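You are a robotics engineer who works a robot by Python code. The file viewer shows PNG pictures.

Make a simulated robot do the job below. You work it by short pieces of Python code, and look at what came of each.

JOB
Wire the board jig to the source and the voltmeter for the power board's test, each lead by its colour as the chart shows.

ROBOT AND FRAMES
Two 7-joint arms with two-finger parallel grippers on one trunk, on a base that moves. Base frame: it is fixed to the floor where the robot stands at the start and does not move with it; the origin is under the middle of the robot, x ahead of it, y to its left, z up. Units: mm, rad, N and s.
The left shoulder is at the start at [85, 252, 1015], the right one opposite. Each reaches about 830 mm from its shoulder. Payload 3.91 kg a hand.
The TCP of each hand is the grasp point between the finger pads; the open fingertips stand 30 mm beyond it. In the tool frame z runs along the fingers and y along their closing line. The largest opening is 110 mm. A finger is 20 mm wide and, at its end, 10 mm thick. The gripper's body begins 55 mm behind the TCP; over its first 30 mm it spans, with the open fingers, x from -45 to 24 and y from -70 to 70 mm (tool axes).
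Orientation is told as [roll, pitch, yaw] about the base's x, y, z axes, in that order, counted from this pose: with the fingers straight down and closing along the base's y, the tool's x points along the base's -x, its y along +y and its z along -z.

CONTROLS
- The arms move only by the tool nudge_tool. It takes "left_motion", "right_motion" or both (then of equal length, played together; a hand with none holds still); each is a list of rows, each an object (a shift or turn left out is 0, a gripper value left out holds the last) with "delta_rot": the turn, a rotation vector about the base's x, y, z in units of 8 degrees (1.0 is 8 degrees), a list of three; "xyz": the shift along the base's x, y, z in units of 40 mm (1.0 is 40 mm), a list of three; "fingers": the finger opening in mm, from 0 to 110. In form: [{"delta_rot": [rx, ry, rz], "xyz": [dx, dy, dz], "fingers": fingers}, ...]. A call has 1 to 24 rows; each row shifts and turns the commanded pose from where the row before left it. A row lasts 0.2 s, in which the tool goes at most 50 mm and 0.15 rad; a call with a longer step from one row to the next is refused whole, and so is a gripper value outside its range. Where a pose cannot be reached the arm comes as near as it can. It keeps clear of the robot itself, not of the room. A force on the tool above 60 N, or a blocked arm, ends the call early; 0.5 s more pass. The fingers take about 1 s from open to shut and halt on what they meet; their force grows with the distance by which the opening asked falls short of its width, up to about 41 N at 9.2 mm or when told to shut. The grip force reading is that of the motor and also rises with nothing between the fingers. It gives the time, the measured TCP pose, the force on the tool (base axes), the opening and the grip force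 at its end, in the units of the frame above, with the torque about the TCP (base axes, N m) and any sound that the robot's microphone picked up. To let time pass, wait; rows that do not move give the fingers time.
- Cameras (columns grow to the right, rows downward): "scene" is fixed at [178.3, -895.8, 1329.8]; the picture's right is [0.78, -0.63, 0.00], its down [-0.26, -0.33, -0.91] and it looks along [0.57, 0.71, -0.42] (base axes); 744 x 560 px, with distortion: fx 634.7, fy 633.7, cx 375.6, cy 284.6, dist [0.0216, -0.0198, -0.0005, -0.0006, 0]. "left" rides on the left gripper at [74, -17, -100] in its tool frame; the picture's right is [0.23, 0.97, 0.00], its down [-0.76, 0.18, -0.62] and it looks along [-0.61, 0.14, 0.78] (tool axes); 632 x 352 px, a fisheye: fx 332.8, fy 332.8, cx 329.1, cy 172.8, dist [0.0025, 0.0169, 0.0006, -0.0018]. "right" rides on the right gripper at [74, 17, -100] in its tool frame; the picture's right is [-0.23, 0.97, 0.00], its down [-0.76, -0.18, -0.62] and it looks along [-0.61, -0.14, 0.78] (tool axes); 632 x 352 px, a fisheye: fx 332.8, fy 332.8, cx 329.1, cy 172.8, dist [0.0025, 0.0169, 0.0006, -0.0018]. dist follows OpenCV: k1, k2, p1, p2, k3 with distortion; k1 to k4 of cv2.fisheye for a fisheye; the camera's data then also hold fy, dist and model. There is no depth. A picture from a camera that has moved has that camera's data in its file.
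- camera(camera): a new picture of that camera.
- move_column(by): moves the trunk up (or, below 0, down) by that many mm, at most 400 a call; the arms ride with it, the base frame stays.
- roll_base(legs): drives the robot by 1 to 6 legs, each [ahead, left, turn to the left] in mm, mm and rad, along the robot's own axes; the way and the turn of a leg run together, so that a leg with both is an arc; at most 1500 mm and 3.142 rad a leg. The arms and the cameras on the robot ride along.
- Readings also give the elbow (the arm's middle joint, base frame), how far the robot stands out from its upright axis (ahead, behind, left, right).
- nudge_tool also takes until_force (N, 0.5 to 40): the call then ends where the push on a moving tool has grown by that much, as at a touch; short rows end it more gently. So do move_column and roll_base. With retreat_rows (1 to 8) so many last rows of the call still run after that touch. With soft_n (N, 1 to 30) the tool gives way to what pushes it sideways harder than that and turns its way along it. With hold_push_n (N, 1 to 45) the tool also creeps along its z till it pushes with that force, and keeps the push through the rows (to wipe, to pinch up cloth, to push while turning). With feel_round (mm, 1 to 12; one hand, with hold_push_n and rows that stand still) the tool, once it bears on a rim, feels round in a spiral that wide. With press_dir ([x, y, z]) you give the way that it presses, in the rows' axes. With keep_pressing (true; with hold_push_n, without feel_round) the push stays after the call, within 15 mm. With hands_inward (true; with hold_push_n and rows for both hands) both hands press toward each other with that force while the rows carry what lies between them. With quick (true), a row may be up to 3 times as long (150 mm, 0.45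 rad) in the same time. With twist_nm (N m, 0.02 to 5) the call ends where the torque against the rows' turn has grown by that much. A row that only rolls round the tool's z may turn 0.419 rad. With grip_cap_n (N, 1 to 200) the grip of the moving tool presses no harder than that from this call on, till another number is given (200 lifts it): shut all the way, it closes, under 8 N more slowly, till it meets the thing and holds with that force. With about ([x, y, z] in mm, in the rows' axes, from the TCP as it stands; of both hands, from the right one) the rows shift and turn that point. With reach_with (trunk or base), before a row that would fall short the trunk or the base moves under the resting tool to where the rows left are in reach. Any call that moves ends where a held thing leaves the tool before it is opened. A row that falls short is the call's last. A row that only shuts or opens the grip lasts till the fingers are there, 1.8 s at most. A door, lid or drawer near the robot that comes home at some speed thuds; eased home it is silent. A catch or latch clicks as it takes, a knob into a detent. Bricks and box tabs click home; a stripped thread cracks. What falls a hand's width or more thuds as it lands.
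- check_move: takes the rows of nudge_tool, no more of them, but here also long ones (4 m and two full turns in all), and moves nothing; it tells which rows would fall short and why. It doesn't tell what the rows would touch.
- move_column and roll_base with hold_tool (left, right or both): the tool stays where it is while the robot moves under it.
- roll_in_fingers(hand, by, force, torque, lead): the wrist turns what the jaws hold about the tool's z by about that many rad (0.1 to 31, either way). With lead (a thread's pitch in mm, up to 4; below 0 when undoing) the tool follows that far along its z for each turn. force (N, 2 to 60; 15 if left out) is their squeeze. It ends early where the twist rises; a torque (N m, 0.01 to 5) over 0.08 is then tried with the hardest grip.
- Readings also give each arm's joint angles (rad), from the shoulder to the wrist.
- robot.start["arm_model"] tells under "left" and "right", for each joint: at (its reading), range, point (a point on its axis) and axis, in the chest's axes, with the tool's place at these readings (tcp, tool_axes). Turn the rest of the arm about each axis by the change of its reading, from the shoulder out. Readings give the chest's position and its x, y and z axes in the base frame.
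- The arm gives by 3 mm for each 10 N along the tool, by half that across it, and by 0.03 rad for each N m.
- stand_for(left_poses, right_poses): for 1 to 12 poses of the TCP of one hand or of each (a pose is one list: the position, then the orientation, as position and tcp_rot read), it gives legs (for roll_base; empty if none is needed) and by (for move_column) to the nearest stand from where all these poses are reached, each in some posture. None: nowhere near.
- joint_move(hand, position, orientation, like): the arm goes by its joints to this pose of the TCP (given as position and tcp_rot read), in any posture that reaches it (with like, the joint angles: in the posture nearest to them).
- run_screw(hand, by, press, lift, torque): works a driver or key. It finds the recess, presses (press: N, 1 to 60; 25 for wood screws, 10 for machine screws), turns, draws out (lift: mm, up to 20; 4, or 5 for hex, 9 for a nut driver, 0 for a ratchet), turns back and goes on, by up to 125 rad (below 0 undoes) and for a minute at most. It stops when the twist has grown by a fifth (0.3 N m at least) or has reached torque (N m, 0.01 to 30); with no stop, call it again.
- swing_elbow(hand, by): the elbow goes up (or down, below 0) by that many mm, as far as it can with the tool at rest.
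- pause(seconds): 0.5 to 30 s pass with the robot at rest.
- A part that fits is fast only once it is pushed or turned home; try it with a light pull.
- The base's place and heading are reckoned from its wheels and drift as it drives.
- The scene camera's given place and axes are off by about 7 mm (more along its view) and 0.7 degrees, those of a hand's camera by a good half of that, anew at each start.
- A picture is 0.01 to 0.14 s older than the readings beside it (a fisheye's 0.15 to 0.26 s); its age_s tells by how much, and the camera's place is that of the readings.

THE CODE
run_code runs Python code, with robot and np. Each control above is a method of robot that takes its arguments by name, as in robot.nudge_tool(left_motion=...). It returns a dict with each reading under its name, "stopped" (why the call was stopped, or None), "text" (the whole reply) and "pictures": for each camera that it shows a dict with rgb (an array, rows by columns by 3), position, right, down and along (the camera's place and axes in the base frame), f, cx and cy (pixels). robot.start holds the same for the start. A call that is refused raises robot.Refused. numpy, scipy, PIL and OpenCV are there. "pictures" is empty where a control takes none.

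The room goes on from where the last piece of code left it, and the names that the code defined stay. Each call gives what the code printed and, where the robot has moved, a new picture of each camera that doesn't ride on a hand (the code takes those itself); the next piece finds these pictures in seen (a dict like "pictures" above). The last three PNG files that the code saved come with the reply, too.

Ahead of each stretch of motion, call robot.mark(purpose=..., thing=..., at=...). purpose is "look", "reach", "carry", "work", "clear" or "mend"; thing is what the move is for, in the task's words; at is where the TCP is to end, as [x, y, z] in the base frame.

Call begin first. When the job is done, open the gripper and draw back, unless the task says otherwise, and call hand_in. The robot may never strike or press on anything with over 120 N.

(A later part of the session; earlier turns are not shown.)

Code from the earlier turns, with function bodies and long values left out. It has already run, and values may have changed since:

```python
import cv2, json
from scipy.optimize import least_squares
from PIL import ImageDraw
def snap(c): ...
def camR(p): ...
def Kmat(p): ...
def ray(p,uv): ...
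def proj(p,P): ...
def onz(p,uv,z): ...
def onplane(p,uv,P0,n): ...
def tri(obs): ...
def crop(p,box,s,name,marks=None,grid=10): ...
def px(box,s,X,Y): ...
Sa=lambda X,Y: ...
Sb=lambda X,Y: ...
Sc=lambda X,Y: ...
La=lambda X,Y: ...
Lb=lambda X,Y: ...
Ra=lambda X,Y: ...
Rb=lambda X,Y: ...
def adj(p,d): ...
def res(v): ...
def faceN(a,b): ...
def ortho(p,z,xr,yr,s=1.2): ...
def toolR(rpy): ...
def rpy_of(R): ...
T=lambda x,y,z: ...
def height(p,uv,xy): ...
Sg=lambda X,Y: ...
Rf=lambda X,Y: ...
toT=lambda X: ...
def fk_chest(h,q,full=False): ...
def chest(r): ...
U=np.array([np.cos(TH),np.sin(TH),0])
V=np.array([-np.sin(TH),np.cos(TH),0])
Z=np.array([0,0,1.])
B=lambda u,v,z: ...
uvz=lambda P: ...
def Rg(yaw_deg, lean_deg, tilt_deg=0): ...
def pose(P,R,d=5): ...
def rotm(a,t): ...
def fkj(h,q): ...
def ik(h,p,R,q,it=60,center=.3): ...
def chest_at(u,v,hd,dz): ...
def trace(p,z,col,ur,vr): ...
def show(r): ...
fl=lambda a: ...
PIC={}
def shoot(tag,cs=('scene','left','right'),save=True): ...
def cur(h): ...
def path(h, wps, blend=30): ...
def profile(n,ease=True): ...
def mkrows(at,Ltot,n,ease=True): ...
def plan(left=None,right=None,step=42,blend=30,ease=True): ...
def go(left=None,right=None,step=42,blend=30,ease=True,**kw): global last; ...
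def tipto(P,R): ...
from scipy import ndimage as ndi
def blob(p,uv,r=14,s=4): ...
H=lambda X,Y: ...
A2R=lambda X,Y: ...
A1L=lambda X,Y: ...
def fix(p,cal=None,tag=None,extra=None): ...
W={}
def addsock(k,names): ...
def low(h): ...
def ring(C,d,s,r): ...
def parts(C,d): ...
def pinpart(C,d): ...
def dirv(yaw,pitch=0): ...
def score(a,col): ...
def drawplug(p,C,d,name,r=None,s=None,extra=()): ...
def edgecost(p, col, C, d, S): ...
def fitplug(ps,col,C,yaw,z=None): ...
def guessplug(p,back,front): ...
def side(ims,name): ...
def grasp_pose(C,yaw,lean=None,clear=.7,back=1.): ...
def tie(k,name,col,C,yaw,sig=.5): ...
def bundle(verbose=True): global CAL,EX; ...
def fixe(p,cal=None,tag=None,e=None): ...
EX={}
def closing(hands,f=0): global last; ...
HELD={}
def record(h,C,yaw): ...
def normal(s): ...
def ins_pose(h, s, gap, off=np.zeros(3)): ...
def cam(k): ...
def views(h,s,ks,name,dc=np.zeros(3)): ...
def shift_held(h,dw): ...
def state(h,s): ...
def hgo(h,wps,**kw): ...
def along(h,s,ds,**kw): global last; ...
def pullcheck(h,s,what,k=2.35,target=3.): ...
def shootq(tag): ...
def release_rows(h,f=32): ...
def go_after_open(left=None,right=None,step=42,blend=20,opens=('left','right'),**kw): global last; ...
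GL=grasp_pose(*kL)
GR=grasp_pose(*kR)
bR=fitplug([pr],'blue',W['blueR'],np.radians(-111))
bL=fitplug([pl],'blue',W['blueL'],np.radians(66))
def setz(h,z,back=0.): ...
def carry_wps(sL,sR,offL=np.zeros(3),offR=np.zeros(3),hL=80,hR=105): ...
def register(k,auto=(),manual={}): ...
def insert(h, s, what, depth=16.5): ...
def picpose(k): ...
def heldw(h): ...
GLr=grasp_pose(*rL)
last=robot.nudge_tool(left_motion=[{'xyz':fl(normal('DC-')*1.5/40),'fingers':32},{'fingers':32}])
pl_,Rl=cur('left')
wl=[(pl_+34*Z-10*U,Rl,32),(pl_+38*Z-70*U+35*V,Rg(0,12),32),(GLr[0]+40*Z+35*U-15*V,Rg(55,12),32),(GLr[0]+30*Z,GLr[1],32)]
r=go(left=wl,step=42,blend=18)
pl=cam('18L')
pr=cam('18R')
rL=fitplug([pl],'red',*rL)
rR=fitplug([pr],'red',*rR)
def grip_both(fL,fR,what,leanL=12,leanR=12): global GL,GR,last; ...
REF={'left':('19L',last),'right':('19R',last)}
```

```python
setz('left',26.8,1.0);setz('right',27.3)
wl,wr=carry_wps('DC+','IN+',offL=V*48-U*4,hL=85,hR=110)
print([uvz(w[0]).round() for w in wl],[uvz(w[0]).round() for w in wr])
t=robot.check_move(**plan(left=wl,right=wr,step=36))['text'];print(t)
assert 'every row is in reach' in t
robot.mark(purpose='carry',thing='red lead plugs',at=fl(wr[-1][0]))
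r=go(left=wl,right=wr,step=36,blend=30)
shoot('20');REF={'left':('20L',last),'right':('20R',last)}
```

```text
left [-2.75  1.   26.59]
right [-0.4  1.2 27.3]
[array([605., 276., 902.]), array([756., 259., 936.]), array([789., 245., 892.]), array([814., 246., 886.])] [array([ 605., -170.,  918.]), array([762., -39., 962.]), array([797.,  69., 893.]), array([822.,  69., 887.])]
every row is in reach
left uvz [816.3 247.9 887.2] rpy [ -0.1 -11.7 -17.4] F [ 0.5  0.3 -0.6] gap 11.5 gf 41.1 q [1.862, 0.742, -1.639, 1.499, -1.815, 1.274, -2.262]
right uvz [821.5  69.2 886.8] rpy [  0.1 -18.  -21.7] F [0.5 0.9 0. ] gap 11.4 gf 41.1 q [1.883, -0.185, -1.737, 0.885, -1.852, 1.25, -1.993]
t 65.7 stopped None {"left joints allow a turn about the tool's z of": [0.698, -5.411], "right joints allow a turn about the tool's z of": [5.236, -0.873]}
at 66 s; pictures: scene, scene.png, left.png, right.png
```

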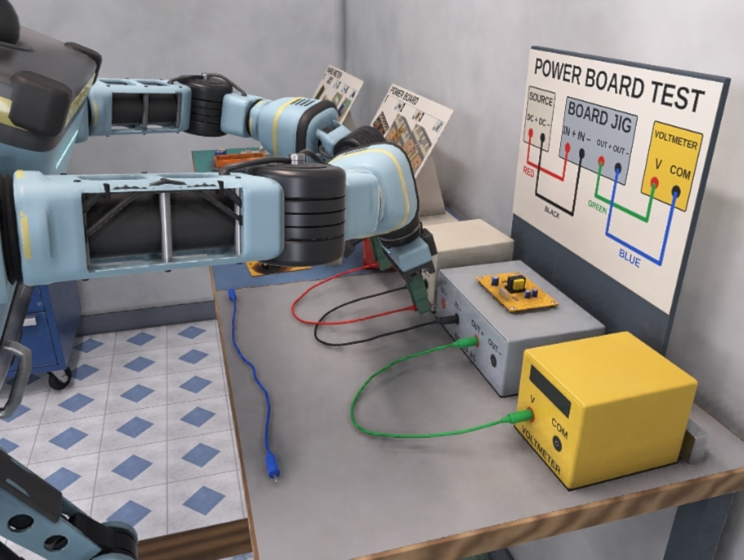

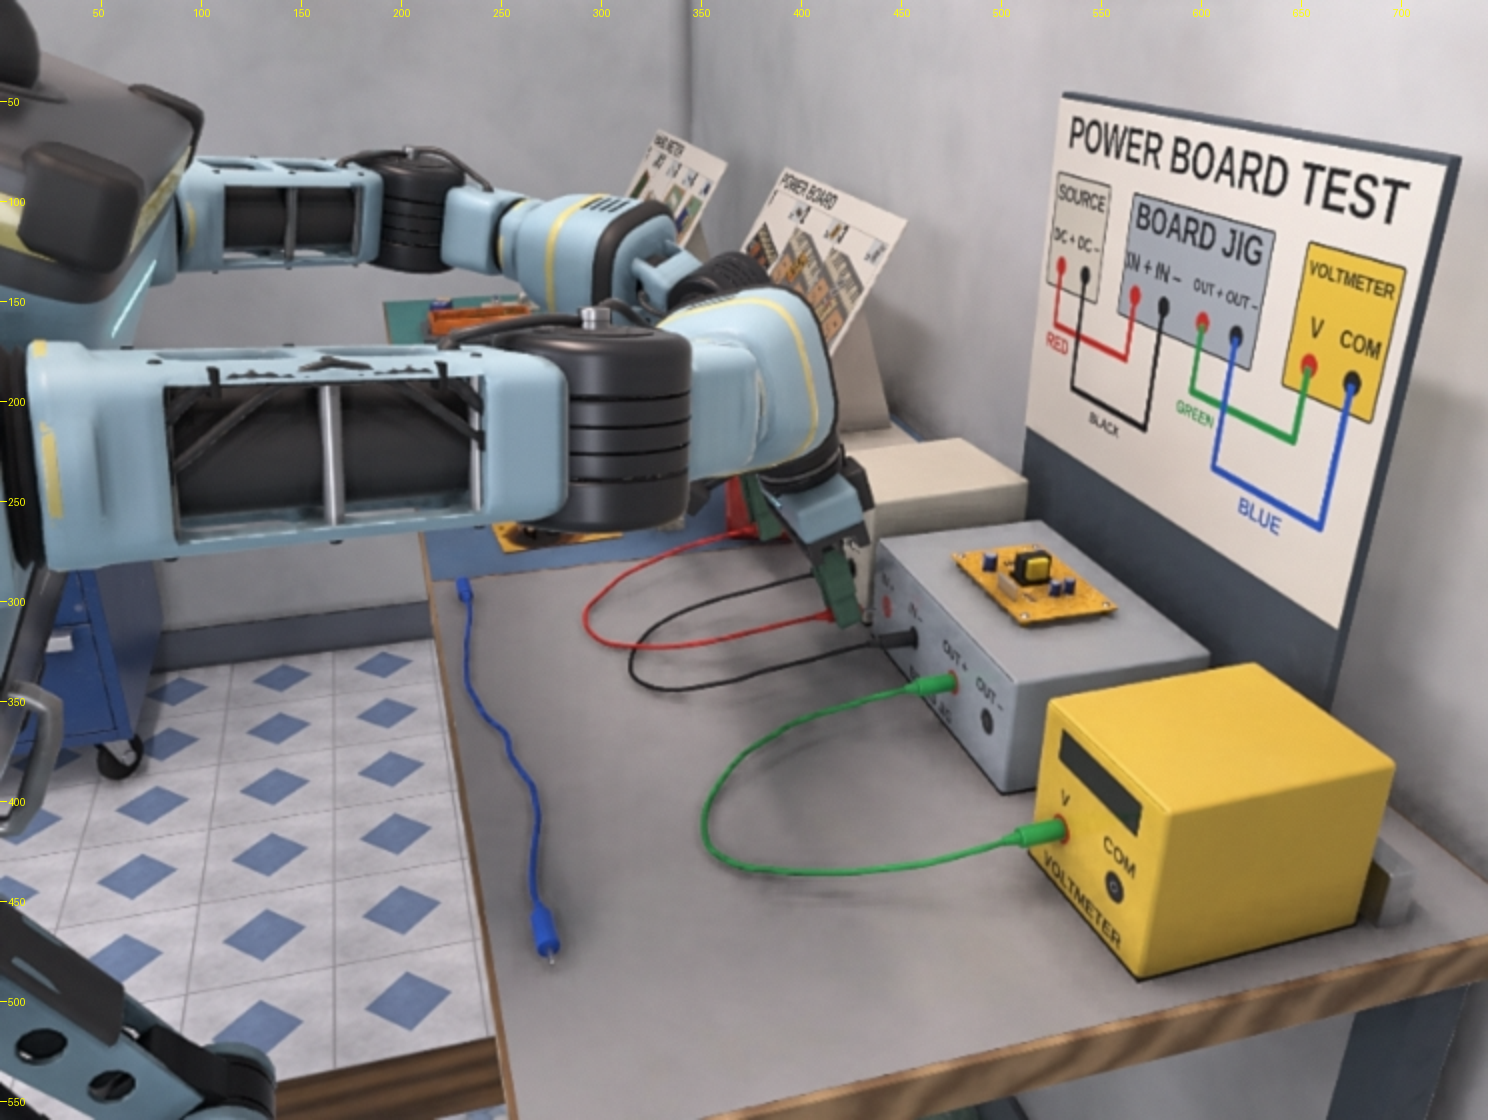

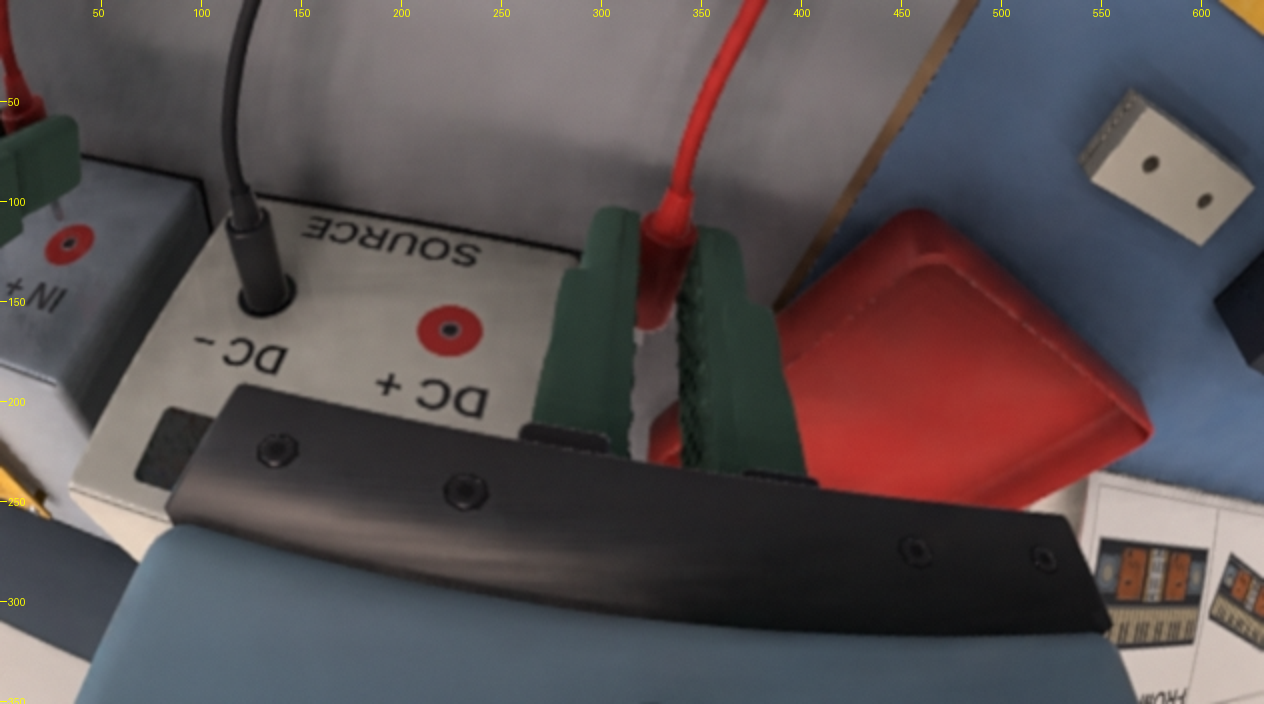

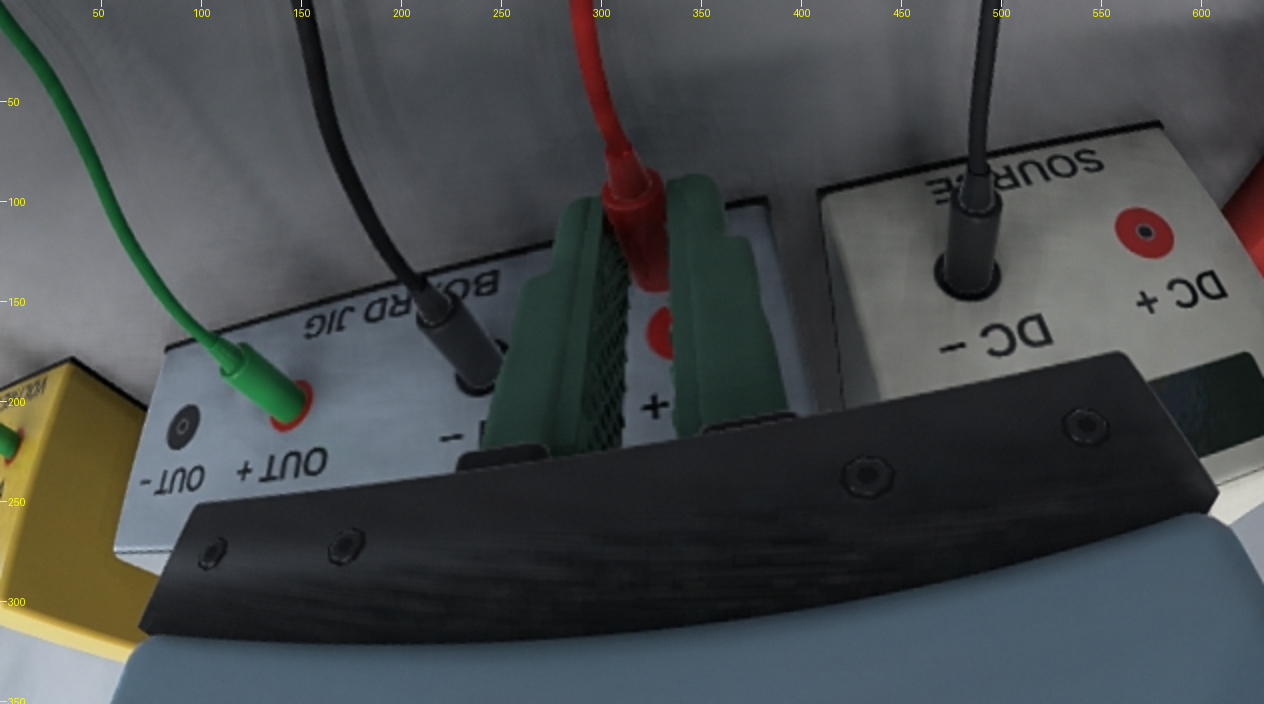

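```python
register('20L',['DC+'],{'IN+':H(69,244)});register('20R',['OUT-','DC+'])
views('right','IN+',['20R','20L','20S'],'a.png')
```

```text
20L corr uvz [-0.36  0.09  0.02] [-0.07  0.03  0.03] res px [ 0.2 -0.2 -0.2  0.2]
20R corr uvz [-0.19 -1.1  -0.33] [-0.09  0.04 -0.05] res px [-0.1  0.1 -0.2 -0.1]
20R (260, 75) 4 offset 0
20L (-20, 58) 6 offset 592
20S (415, 283) 15 offset 1168
right tip-socket [-10.2    0.4   -0.15] dir [ 1. -0.  0.]
at 66 s; pictures: a.png
```

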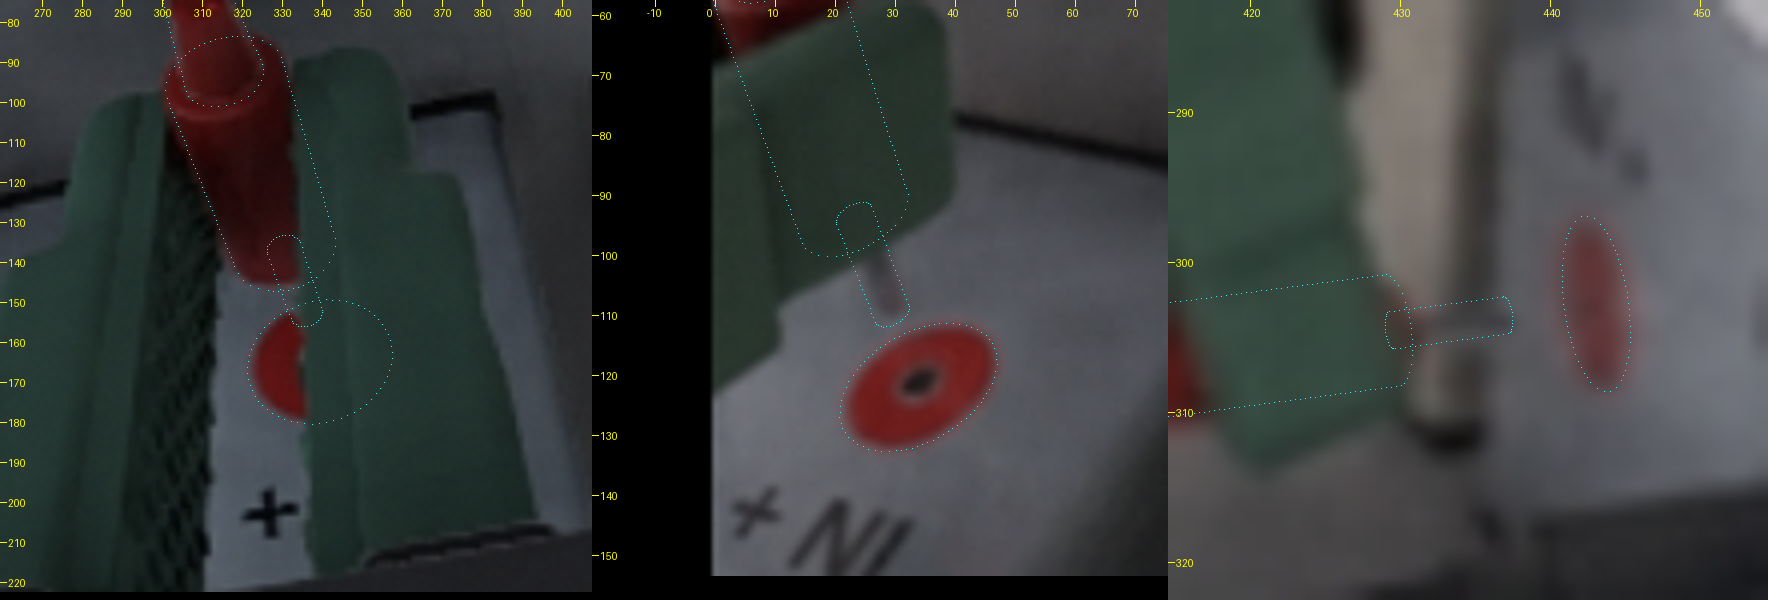

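```python
shift_held('right',-.3*Z)
r=insert('right','IN+','red plug into IN+',depth=16)
if 'snap' in str(r.get('heard')): pullcheck('right','IN+','red plug in IN+',k=2.6)
shootq('21');REF={'left':('21L',last),'right':('21R',last)};register('21R',['OUT-','DC+']);views('right','IN+',['21R','21L','21S'],'a.png')
```

```text
left uvz [816.2 249.5 886.2] rpy [ -0.1 -11.7 -17.2] F [-1.4 -0.2 -0.1] gap 11.5 gf 40.4 q [1.862, 0.744, -1.639, 1.501, -1.815, 1.274, -2.258]
right uvz [846.4  69.3 886.4] rpy [ -0.2 -17.5 -21.4] F [-7.3 -0.6  2. ] gap 11.4 gf 41.1 q [1.866, -0.269, -1.717, 0.66, -1.817, 1.232, -2.147]
t 67.5 stopped None {"right joints allow a turn about the tool's z of": [5.236, -0.873], 'heard': 'snap'}
right IN+ depth 14.0 lat 0.3 up -0.9 F [-7.28 -0.6   2.  ] T [0.   0.16 0.02]
right IN+ depth 14.0 lat 0.3 up -0.9 F [0.93 2.3  2.1 ] T [ 0.02 -0.06  0.1 ]
   mean F [0.28 2.32 1.45] None None
21R corr uvz [-0.58  0.11  0.26] [-0.06  0.03  0.05] res px [-0.1  0.1  0.1 -0.1]
21R (260, 74) 4 offset 0
21L (-8, 88) 6 offset 592
21S (429, 282) 15 offset 1132
right tip-socket [12.65  0.41  0.43] dir [1. 0. 0.]
at 68 s; pictures: scene, a.png
```

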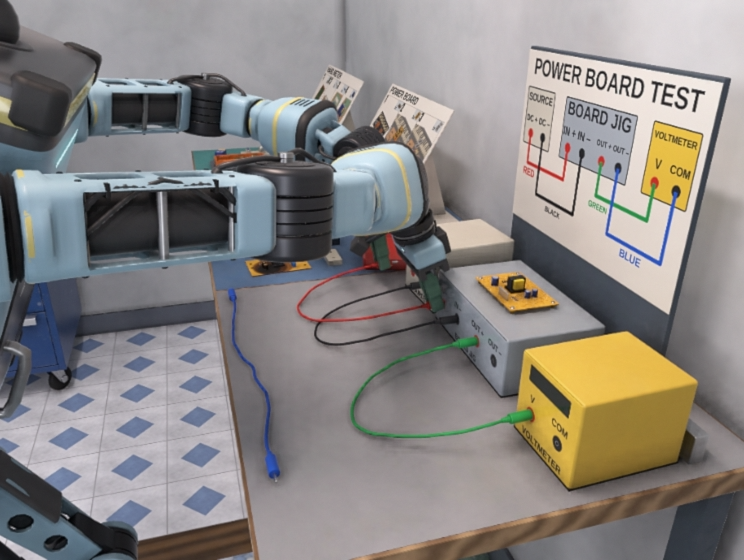

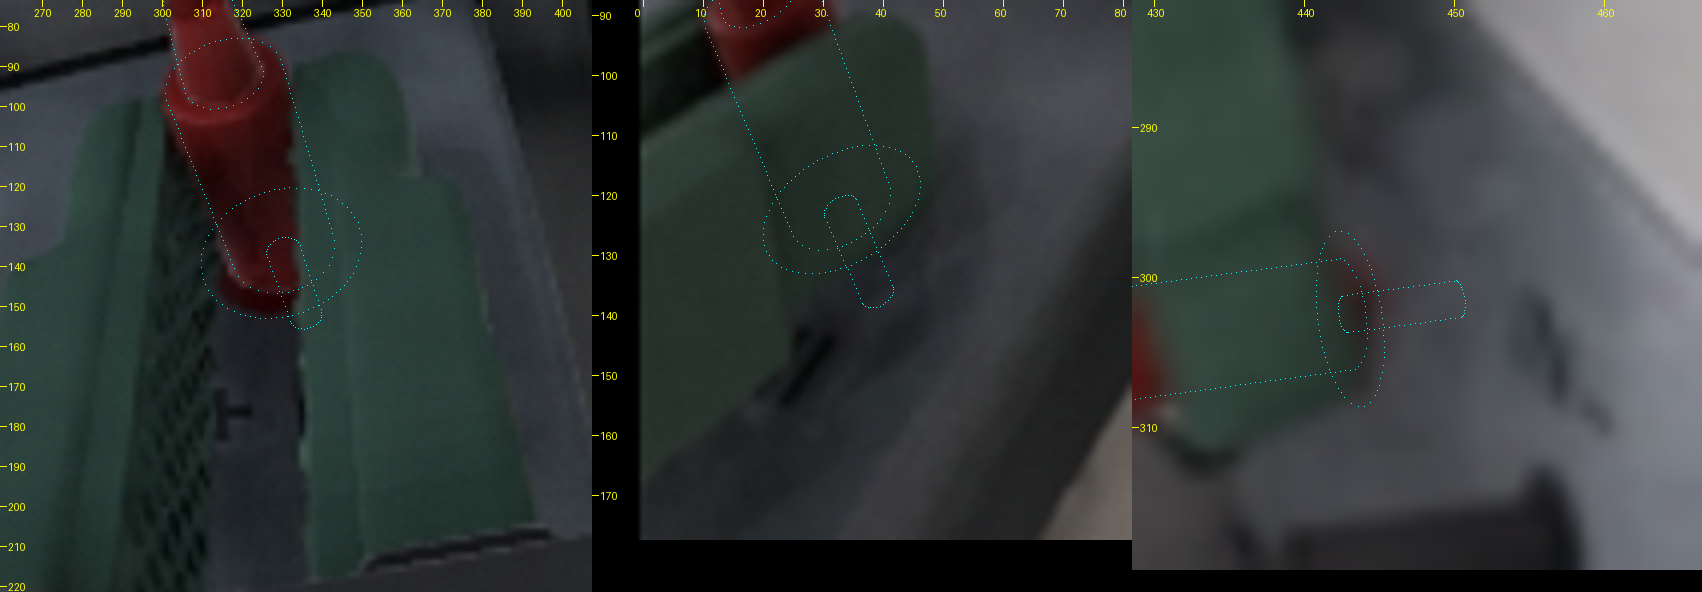

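```python
along('right','IN+',[-1.6,0,0])
Fp=np.array(last['right_mean force'])@normal('IN+')
assert Fp>1.8
GRb=grasp_pose(*bR)
pr_,Rr=cur('right')
robot.mark(purpose='clear',thing='red plug in IN+',at=fl(pr_+32*Z-10*U))
last=robot.nudge_tool(right_motion=[{'xyz':fl(normal('IN+')*1./40),'fingers':32},{'fingers':32}]);show(last)
pr_,Rr=cur('right')
wr=[(pr_+36*Z-12*U,Rr,32),(pr_+44*Z-75*U-55*V,Rg(-30,17),32),(GRb[0]+48*Z+40*U+25*V,Rg(-100,12),32),(GRb[0]+30*Z,GRb[1],32)]
IL=ins_pose('left','DC+',9)
wl=[(ins_pose('left','DC+',13)[0]+V*10,IL[1]),IL]
t=robot.check_move(**plan(left=wl,right=wr))['text'];print(t)
assert 'every row is in reach' in t
robot.mark(purpose='carry',thing='red plug to DC+',at=fl(IL[0]))
r=go(left=wl,right=wr,step=42,blend=18)
shoot('22');REF={'left':('22L',last),'right':('22R',last)}
```

```text
right IN+ depth 14.0 lat 0.3 up -0.8 F [5.65 2.86 1.5 ] T [ 0.06 -0.18  0.1 ]
   mean F [4.65 2.53 2.42] None None
left uvz [816.2 248.8 886.7] rpy [ -0.1 -11.7 -17.2] F [-0.5  0.5 -0.1] gap 11.5 gf 40.9 q [1.862, 0.744, -1.639, 1.501, -1.815, 1.274, -2.258]
right uvz [844.8  69.  886.2] rpy [ -0.3 -17.6 -21.3] F [ 0.2  0.4 -0.6] gap 32.1 gf 0.1 q [1.869, -0.251, -1.723, 0.696, -1.824, 1.234, -2.124]
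t 70.3 stopped None {"right joints allow a turn about the tool's z of": [5.236, -0.873]}
every row is in reach
left uvz [818.1 197.8 886.6] rpy [  0.2 -12.  -17.2] F [-0.1  0.2 -0.5] gap 11.5 gf 41.2 q [1.861, 0.637, -1.637, 1.487, -1.845, 1.299, -2.164]
right uvz [ 551.2 -190.   882.8] rpy [   0.4  -12.1 -111.6] F [ 0.1 -0.1  0.6] gap 32.1 gf 0.1 q [1.84, 0.668, -1.756, 2.304, -1.838, 1.658, 0.089]
t 73.9 stopped None {"left joints allow a turn about the tool's z of": [0.873, -5.76], "right joints allow a turn about the tool's z of": [2.967, -3.142]}
at 74 s; pictures: scene, scene.png, left.png, right.png
```

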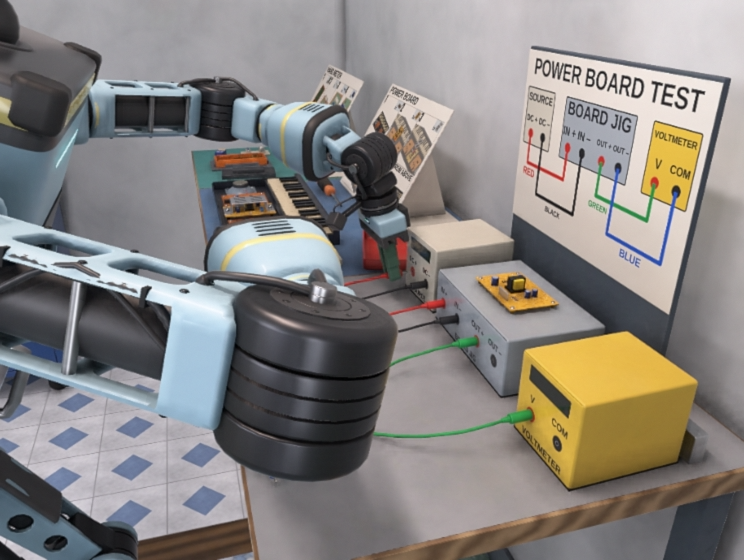

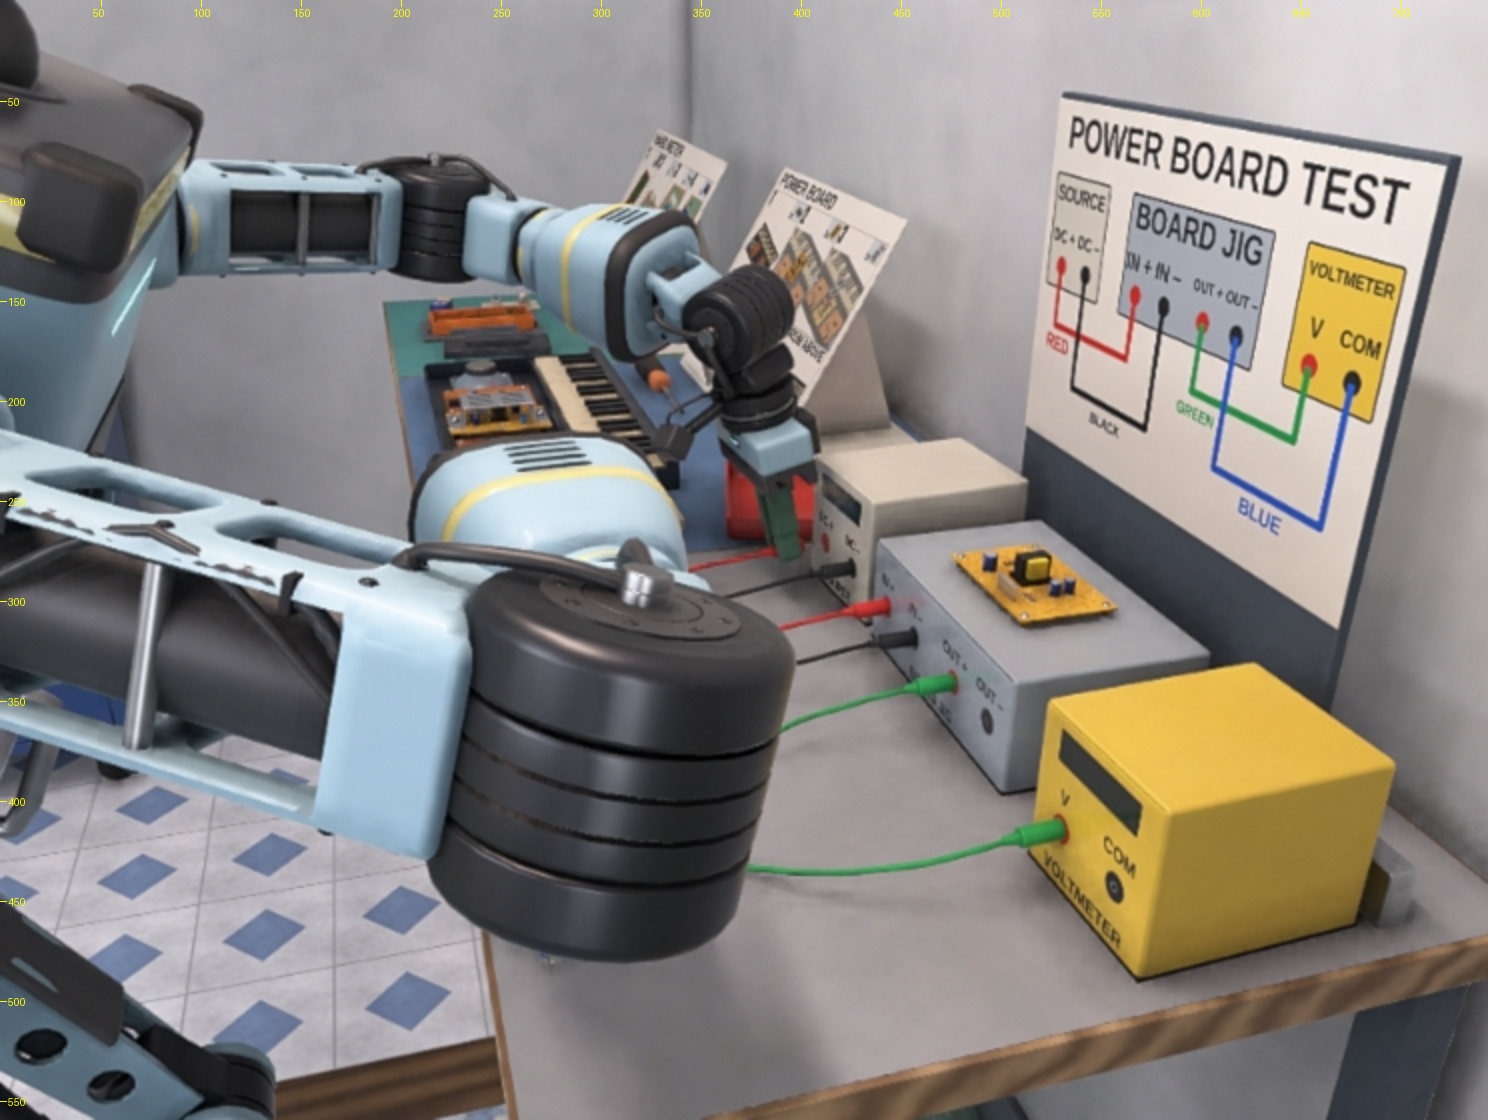

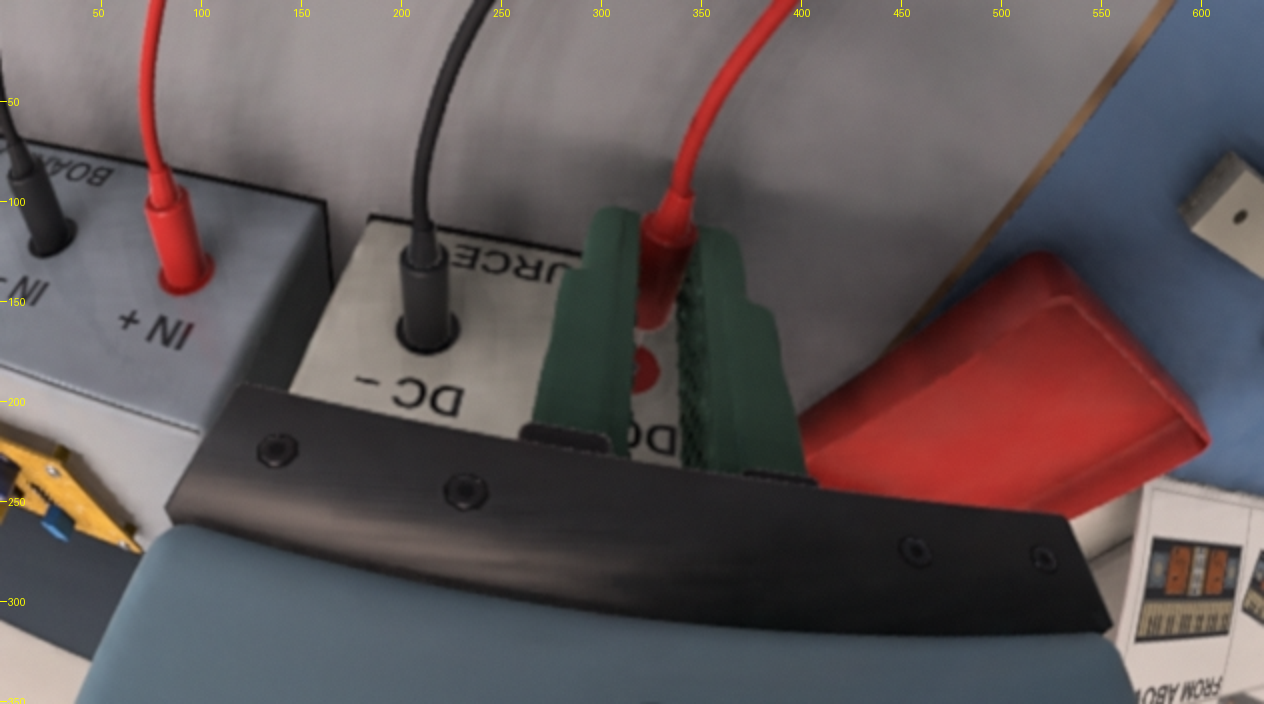

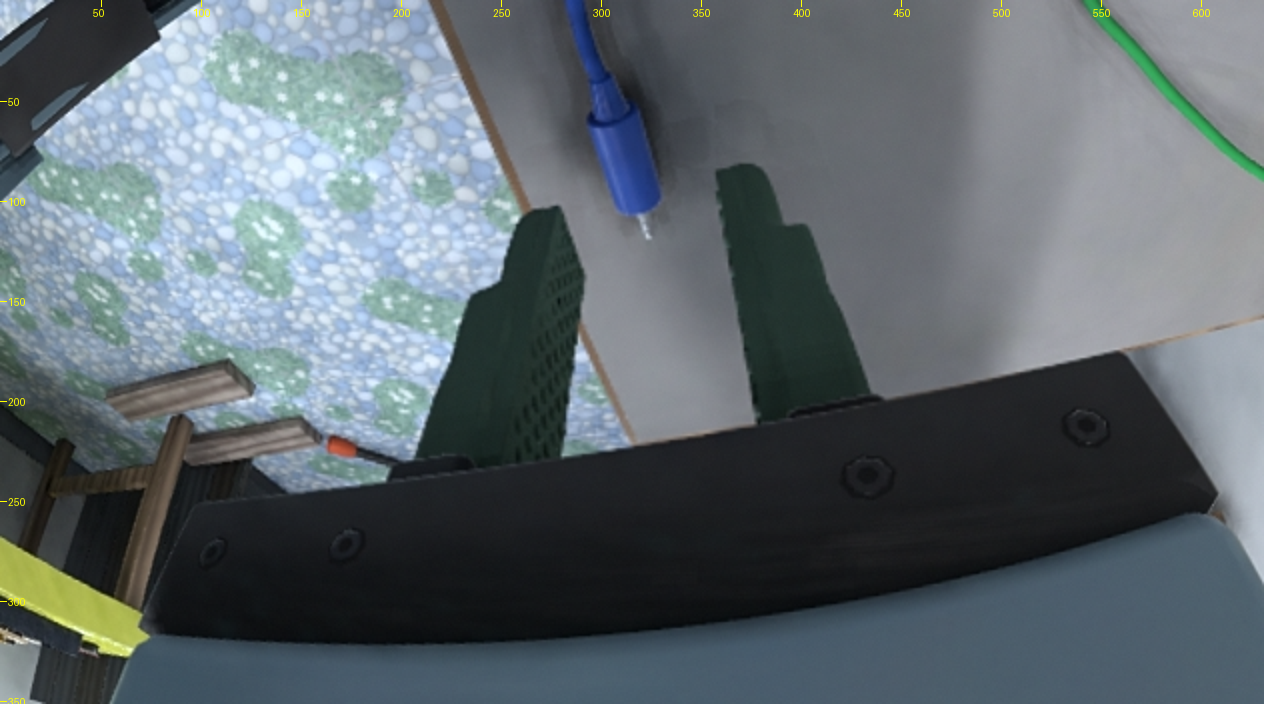

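```python
def ringview(k,names,name,box,sc=5,h=None):
    p=cam(k);im=crop(p,box,sc,None,grid=10);dr=ImageDraw.Draw(im)
    Ps=[ring(W[s],normal(s),0,9.2) for s in names]
    if h: C,d=heldw(h);Ps+=parts(C,d)+[pinpart(C,d)]
    for P in Ps:
        hl=cv2.convexHull(((proj(p,P)-box[:2]+.5)*sc).astype(np.float32))[:,0]
        for a,b in zip(hl,np.roll(hl,1,0)):
            n=max(int(np.linalg.norm(a-b)/5),1)
            for t in np.arange(n)/n: dr.point(tuple(a+(b-a)*t),fill=(0,255,255))
    im.save(name)
def register_rings(k,arcs):
    # arcs: socket -> (from, to) angles in the picture (deg, 0 = right, 90 = down) where the ring's outer edge is free
    g=ndi.gaussian_filter(PIC[k]['rgb'].astype(np.float32),(.7,.7,0));ob=[]
    p=cam(k)
    for s,(a0,a1) in arcs.items():
        c=proj(p,W[s]);P=ring(W[s],normal(s),0,9.)
        for X in P:
            uv=proj(p,X);n=(uv-c)/np.linalg.norm(uv-c);a=np.degrees(np.arctan2(n[1],n[0]))
            if (a-a0)%360>(a1-a0)%360: continue
            ts=np.arange(-3.5,3.6,.1);Q=uv+np.outer(ts,n)
            pr=np.stack([ndi.map_coordinates(g[...,i],[Q[:,1],Q[:,0]],order=3) for i in range(3)],1)
            gr=np.linalg.norm(np.gradient(pr,axis=0),axis=1);i=gr.argmax()
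            ob.append((s,X-W[s],Q[i],n))
    def f(x):
        q=fixe(PIC[k],None,k,x[:6]);return np.r_[[(proj(q,W[s]+dx*x[6])-uv)@n/.5 for s,dx,uv,n in ob],x[:6]/[.8,.8,.8,.002,.002,.002],(x[6]-1)/.01]
    r=least_squares(f,np.r_[np.zeros(6),1],x_scale=[1,1,1,.003,.003,.003,.01],loss='soft_l1');EX[k]=r.x[:6]
    print(k,len(ob),'corr',uvz(r.x[:3]),np.degrees(r.x[3:6]),'radius',9*r.x[6],'rms',np.sqrt((r.fun[:len(ob)]**2).mean())*.5)
register_rings('22L',{'DC-':(-10,190),'IN+':(-20,160),'DC+':(-60,80)})
ringview('22L',['DC-','IN+','DC+'],'a.png',(60,90,360,210),5,'left')
views('left','DC+',['22L','22S'],'b.png')
```

```text
22L 47 corr [-1.72  0.03  0.06] [-0.01  0.01 -0.03] radius 8.95506020356285 rms 0.21598232999954703
22L (250, 100) 4 offset 0
22S (387, 253) 16 offset 544
left tip-socket [-10.72  -0.65   0.89] dir [1.   0.07 0.  ]
at 74 s; pictures: a.png, b.png
```

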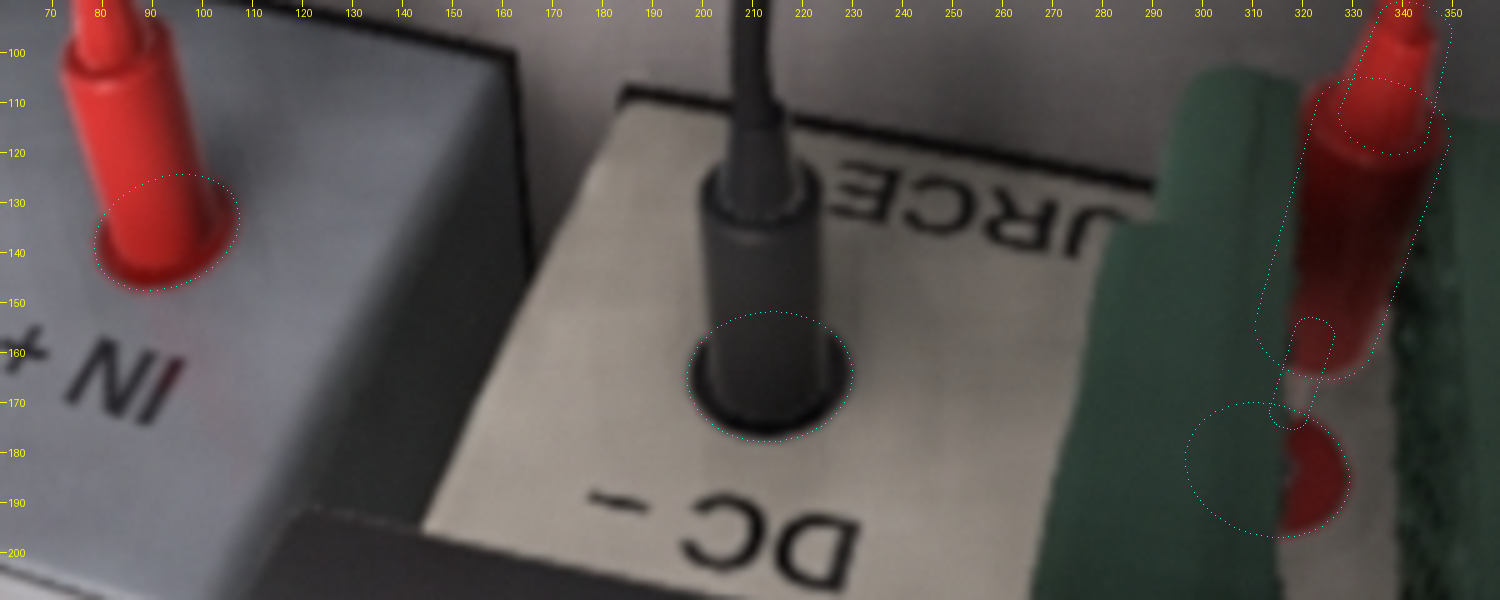

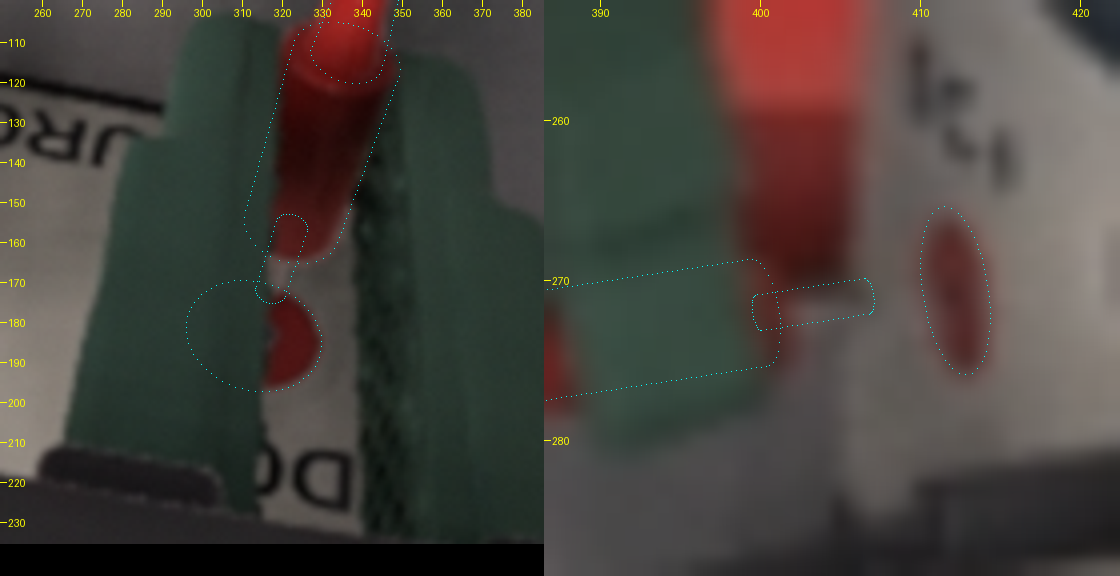

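```python
shift_held('left',-.6*Z+.7*U)
r=insert('left','DC+','red plug into DC+',depth=16)
if 'snap' in str(r.get('heard')): pullcheck('left','DC+','red plug in DC+',k=2.4)
shootq('23');REF={'left':('23L',last),'right':('23R',last)};register_rings('23L',{'DC-':(-10,190),'IN+':(-20,160)});views('left','DC+',['23L','23S'],'a.png')
bL=fitplug([cam('18L')],'blue',*bL)
```

```text
left uvz [841.  200.3 888.4] rpy [  0.3 -11.6 -17.2] F [-8.4  1.   2.3] gap 11.5 gf 41.1 q [1.859, 0.581, -1.627, 1.354, -1.817, 1.295, -2.244]
right uvz [ 551.  -189.7  882.2] rpy [   0.4  -12.2 -111.4] F [-0.9  0.1 -0.5] gap 32.1 gf 0.1 q [1.841, 0.668, -1.756, 2.302, -1.836, 1.66, 0.086]
t 75.8 stopped None {"left joints allow a turn about the tool's z of": [0.698, -5.411], 'heard': 'snap'}
left DC+ depth 13.4 lat 0.3 up 1.3 F [-8.44  0.99  2.3 ] T [0.01 0.17 0.04]
left DC+ depth 13.4 lat 0.2 up 1.3 F [ 2.78  1.41 -0.9 ] T [ 0.04 -0.01  0.05]
   mean F [ 2.62  1.95 -1.02] None None
23L 34 corr [-0.08 -0.2   0.43] [-0.   -0.01 -0.04] radius 8.993318364801421 rms 0.18888712540184557
23L (250, 100) 4 offset 0
23S (400, 252) 17 offset 544
left tip-socket [13.63  1.55 -0.26] dir [1.   0.07 0.  ]
blue uvz [543.14 267.35 825.4 ] yaw 70.4 rel bench 91.8
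at 77 s; pictures: scene, a.png
```

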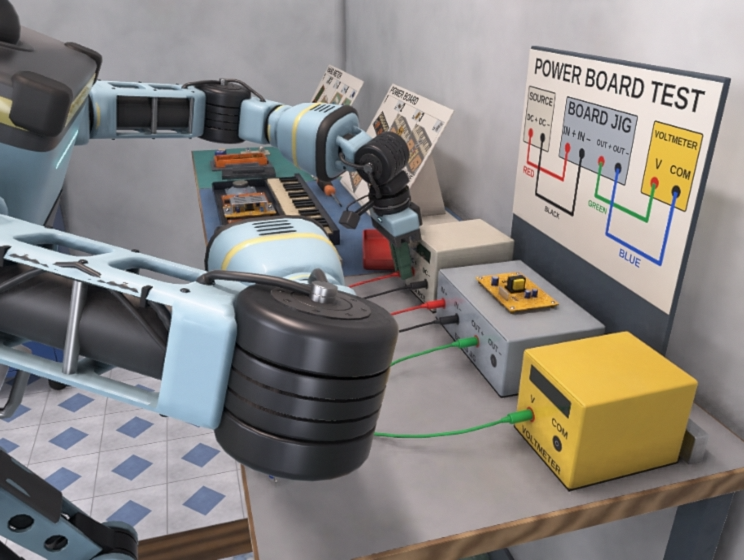

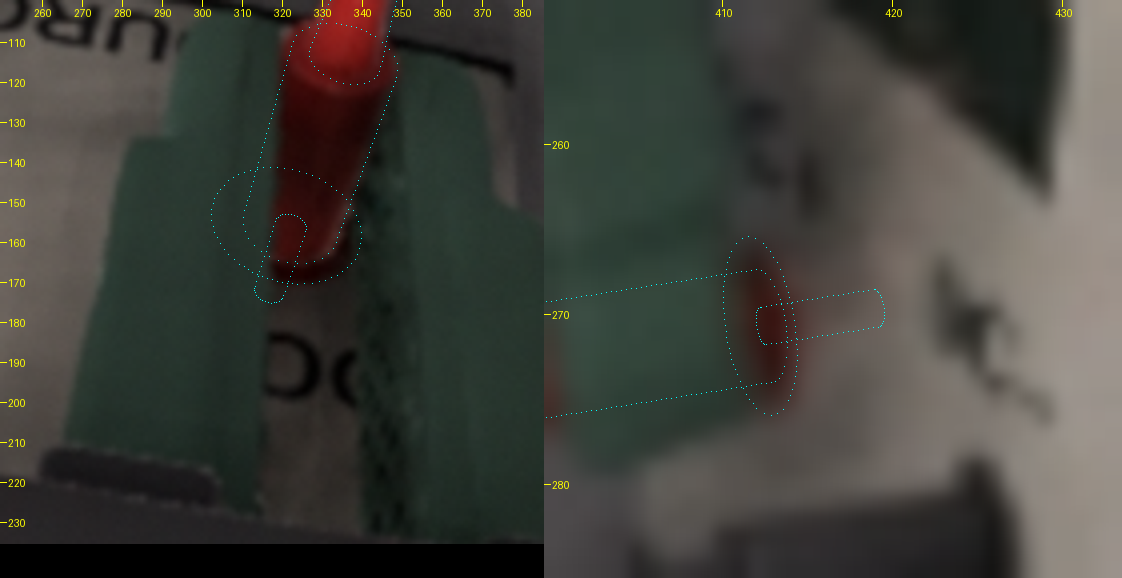

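```python
GLb=grasp_pose(*bL,lean=18)
pl_,Rl=cur('left')
mk=lambda:[(pl_+34*Z-10*U,Rl,32),(pl_+40*Z-75*U+20*V,Rg(0,13),32),(GLb[0]+42*Z+40*U-8*V,Rg(57,17),32),(GLb[0]+30*Z,GLb[1],32)]
t=robot.check_move(**plan(left=mk()+[GLb]))['text'];print(t)
assert 'every row is in reach' in t
robot.mark(purpose='clear',thing='red plug in DC+',at=fl(pl_+32*Z-10*U))
last=robot.nudge_tool(left_motion=[{'xyz':fl(normal('DC+')*.8/40),'fingers':32},{'fingers':32}]);show(last)
pl_,Rl=cur('left')
robot.mark(purpose='reach',thing='blue lead plugs',at=fl(GLb[0]))
r=go(left=mk(),step=42,blend=18)
shoot('24')
pl=cam('24L');pr=cam('24R')
bL=fitplug([pl],'blue',*bL);bR=fitplug([pr],'blue',*bR)
side([drawplug(pl,bL[0],dirv(bL[1]),None),drawplug(pr,bR[0],dirv(bR[1]),None)],'a.png')
```

```text
every row is in reach
left uvz [838.8 199.3 886.6] rpy [  0.2 -12.1 -17.2] F [ 0.4 -0.2  0.5] gap 32.5 gf 0.1 q [1.859, 0.59, -1.628, 1.377, -1.829, 1.288, -2.229]
right uvz [ 552.3 -189.7  882.8] rpy [   0.3  -12.2 -111.4] F [-0.5 -0.5  0.2] gap 32.1 gf 0.1 q [1.841, 0.668, -1.756, 2.302, -1.836, 1.66, 0.086]
t 77.4 stopped None {"left joints allow a turn about the tool's z of": [0.698, -5.411]}
left uvz [545.9 258.4 882.3] rpy [ -0.3 -17.9  70.5] F [ 0.1 -0.3 -0.1] gap 32.5 gf 0.0 q [1.724, 1.002, -1.667, 2.396, -1.95, 1.772, -0.115]
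right uvz [ 552.2 -189.6  882.9] rpy [   0.3  -12.2 -111.4] F [ 0.4 -0.9 -0.1] gap 32.1 gf 0.0 q [1.84, 0.668, -1.756, 2.3, -1.836, 1.658, 0.086]
t 80.8 stopped None {"left joints allow a turn about the tool's z of": [2.967, -3.142]}
blue uvz [546.62 269.42 825.4 ] yaw 69.5 rel bench 90.9
blue uvz [ 553.19 -196.32  825.4 ] yaw -111.0 rel bench -89.6
at 81 s; pictures: scene, left.png, right.png, a.png
```

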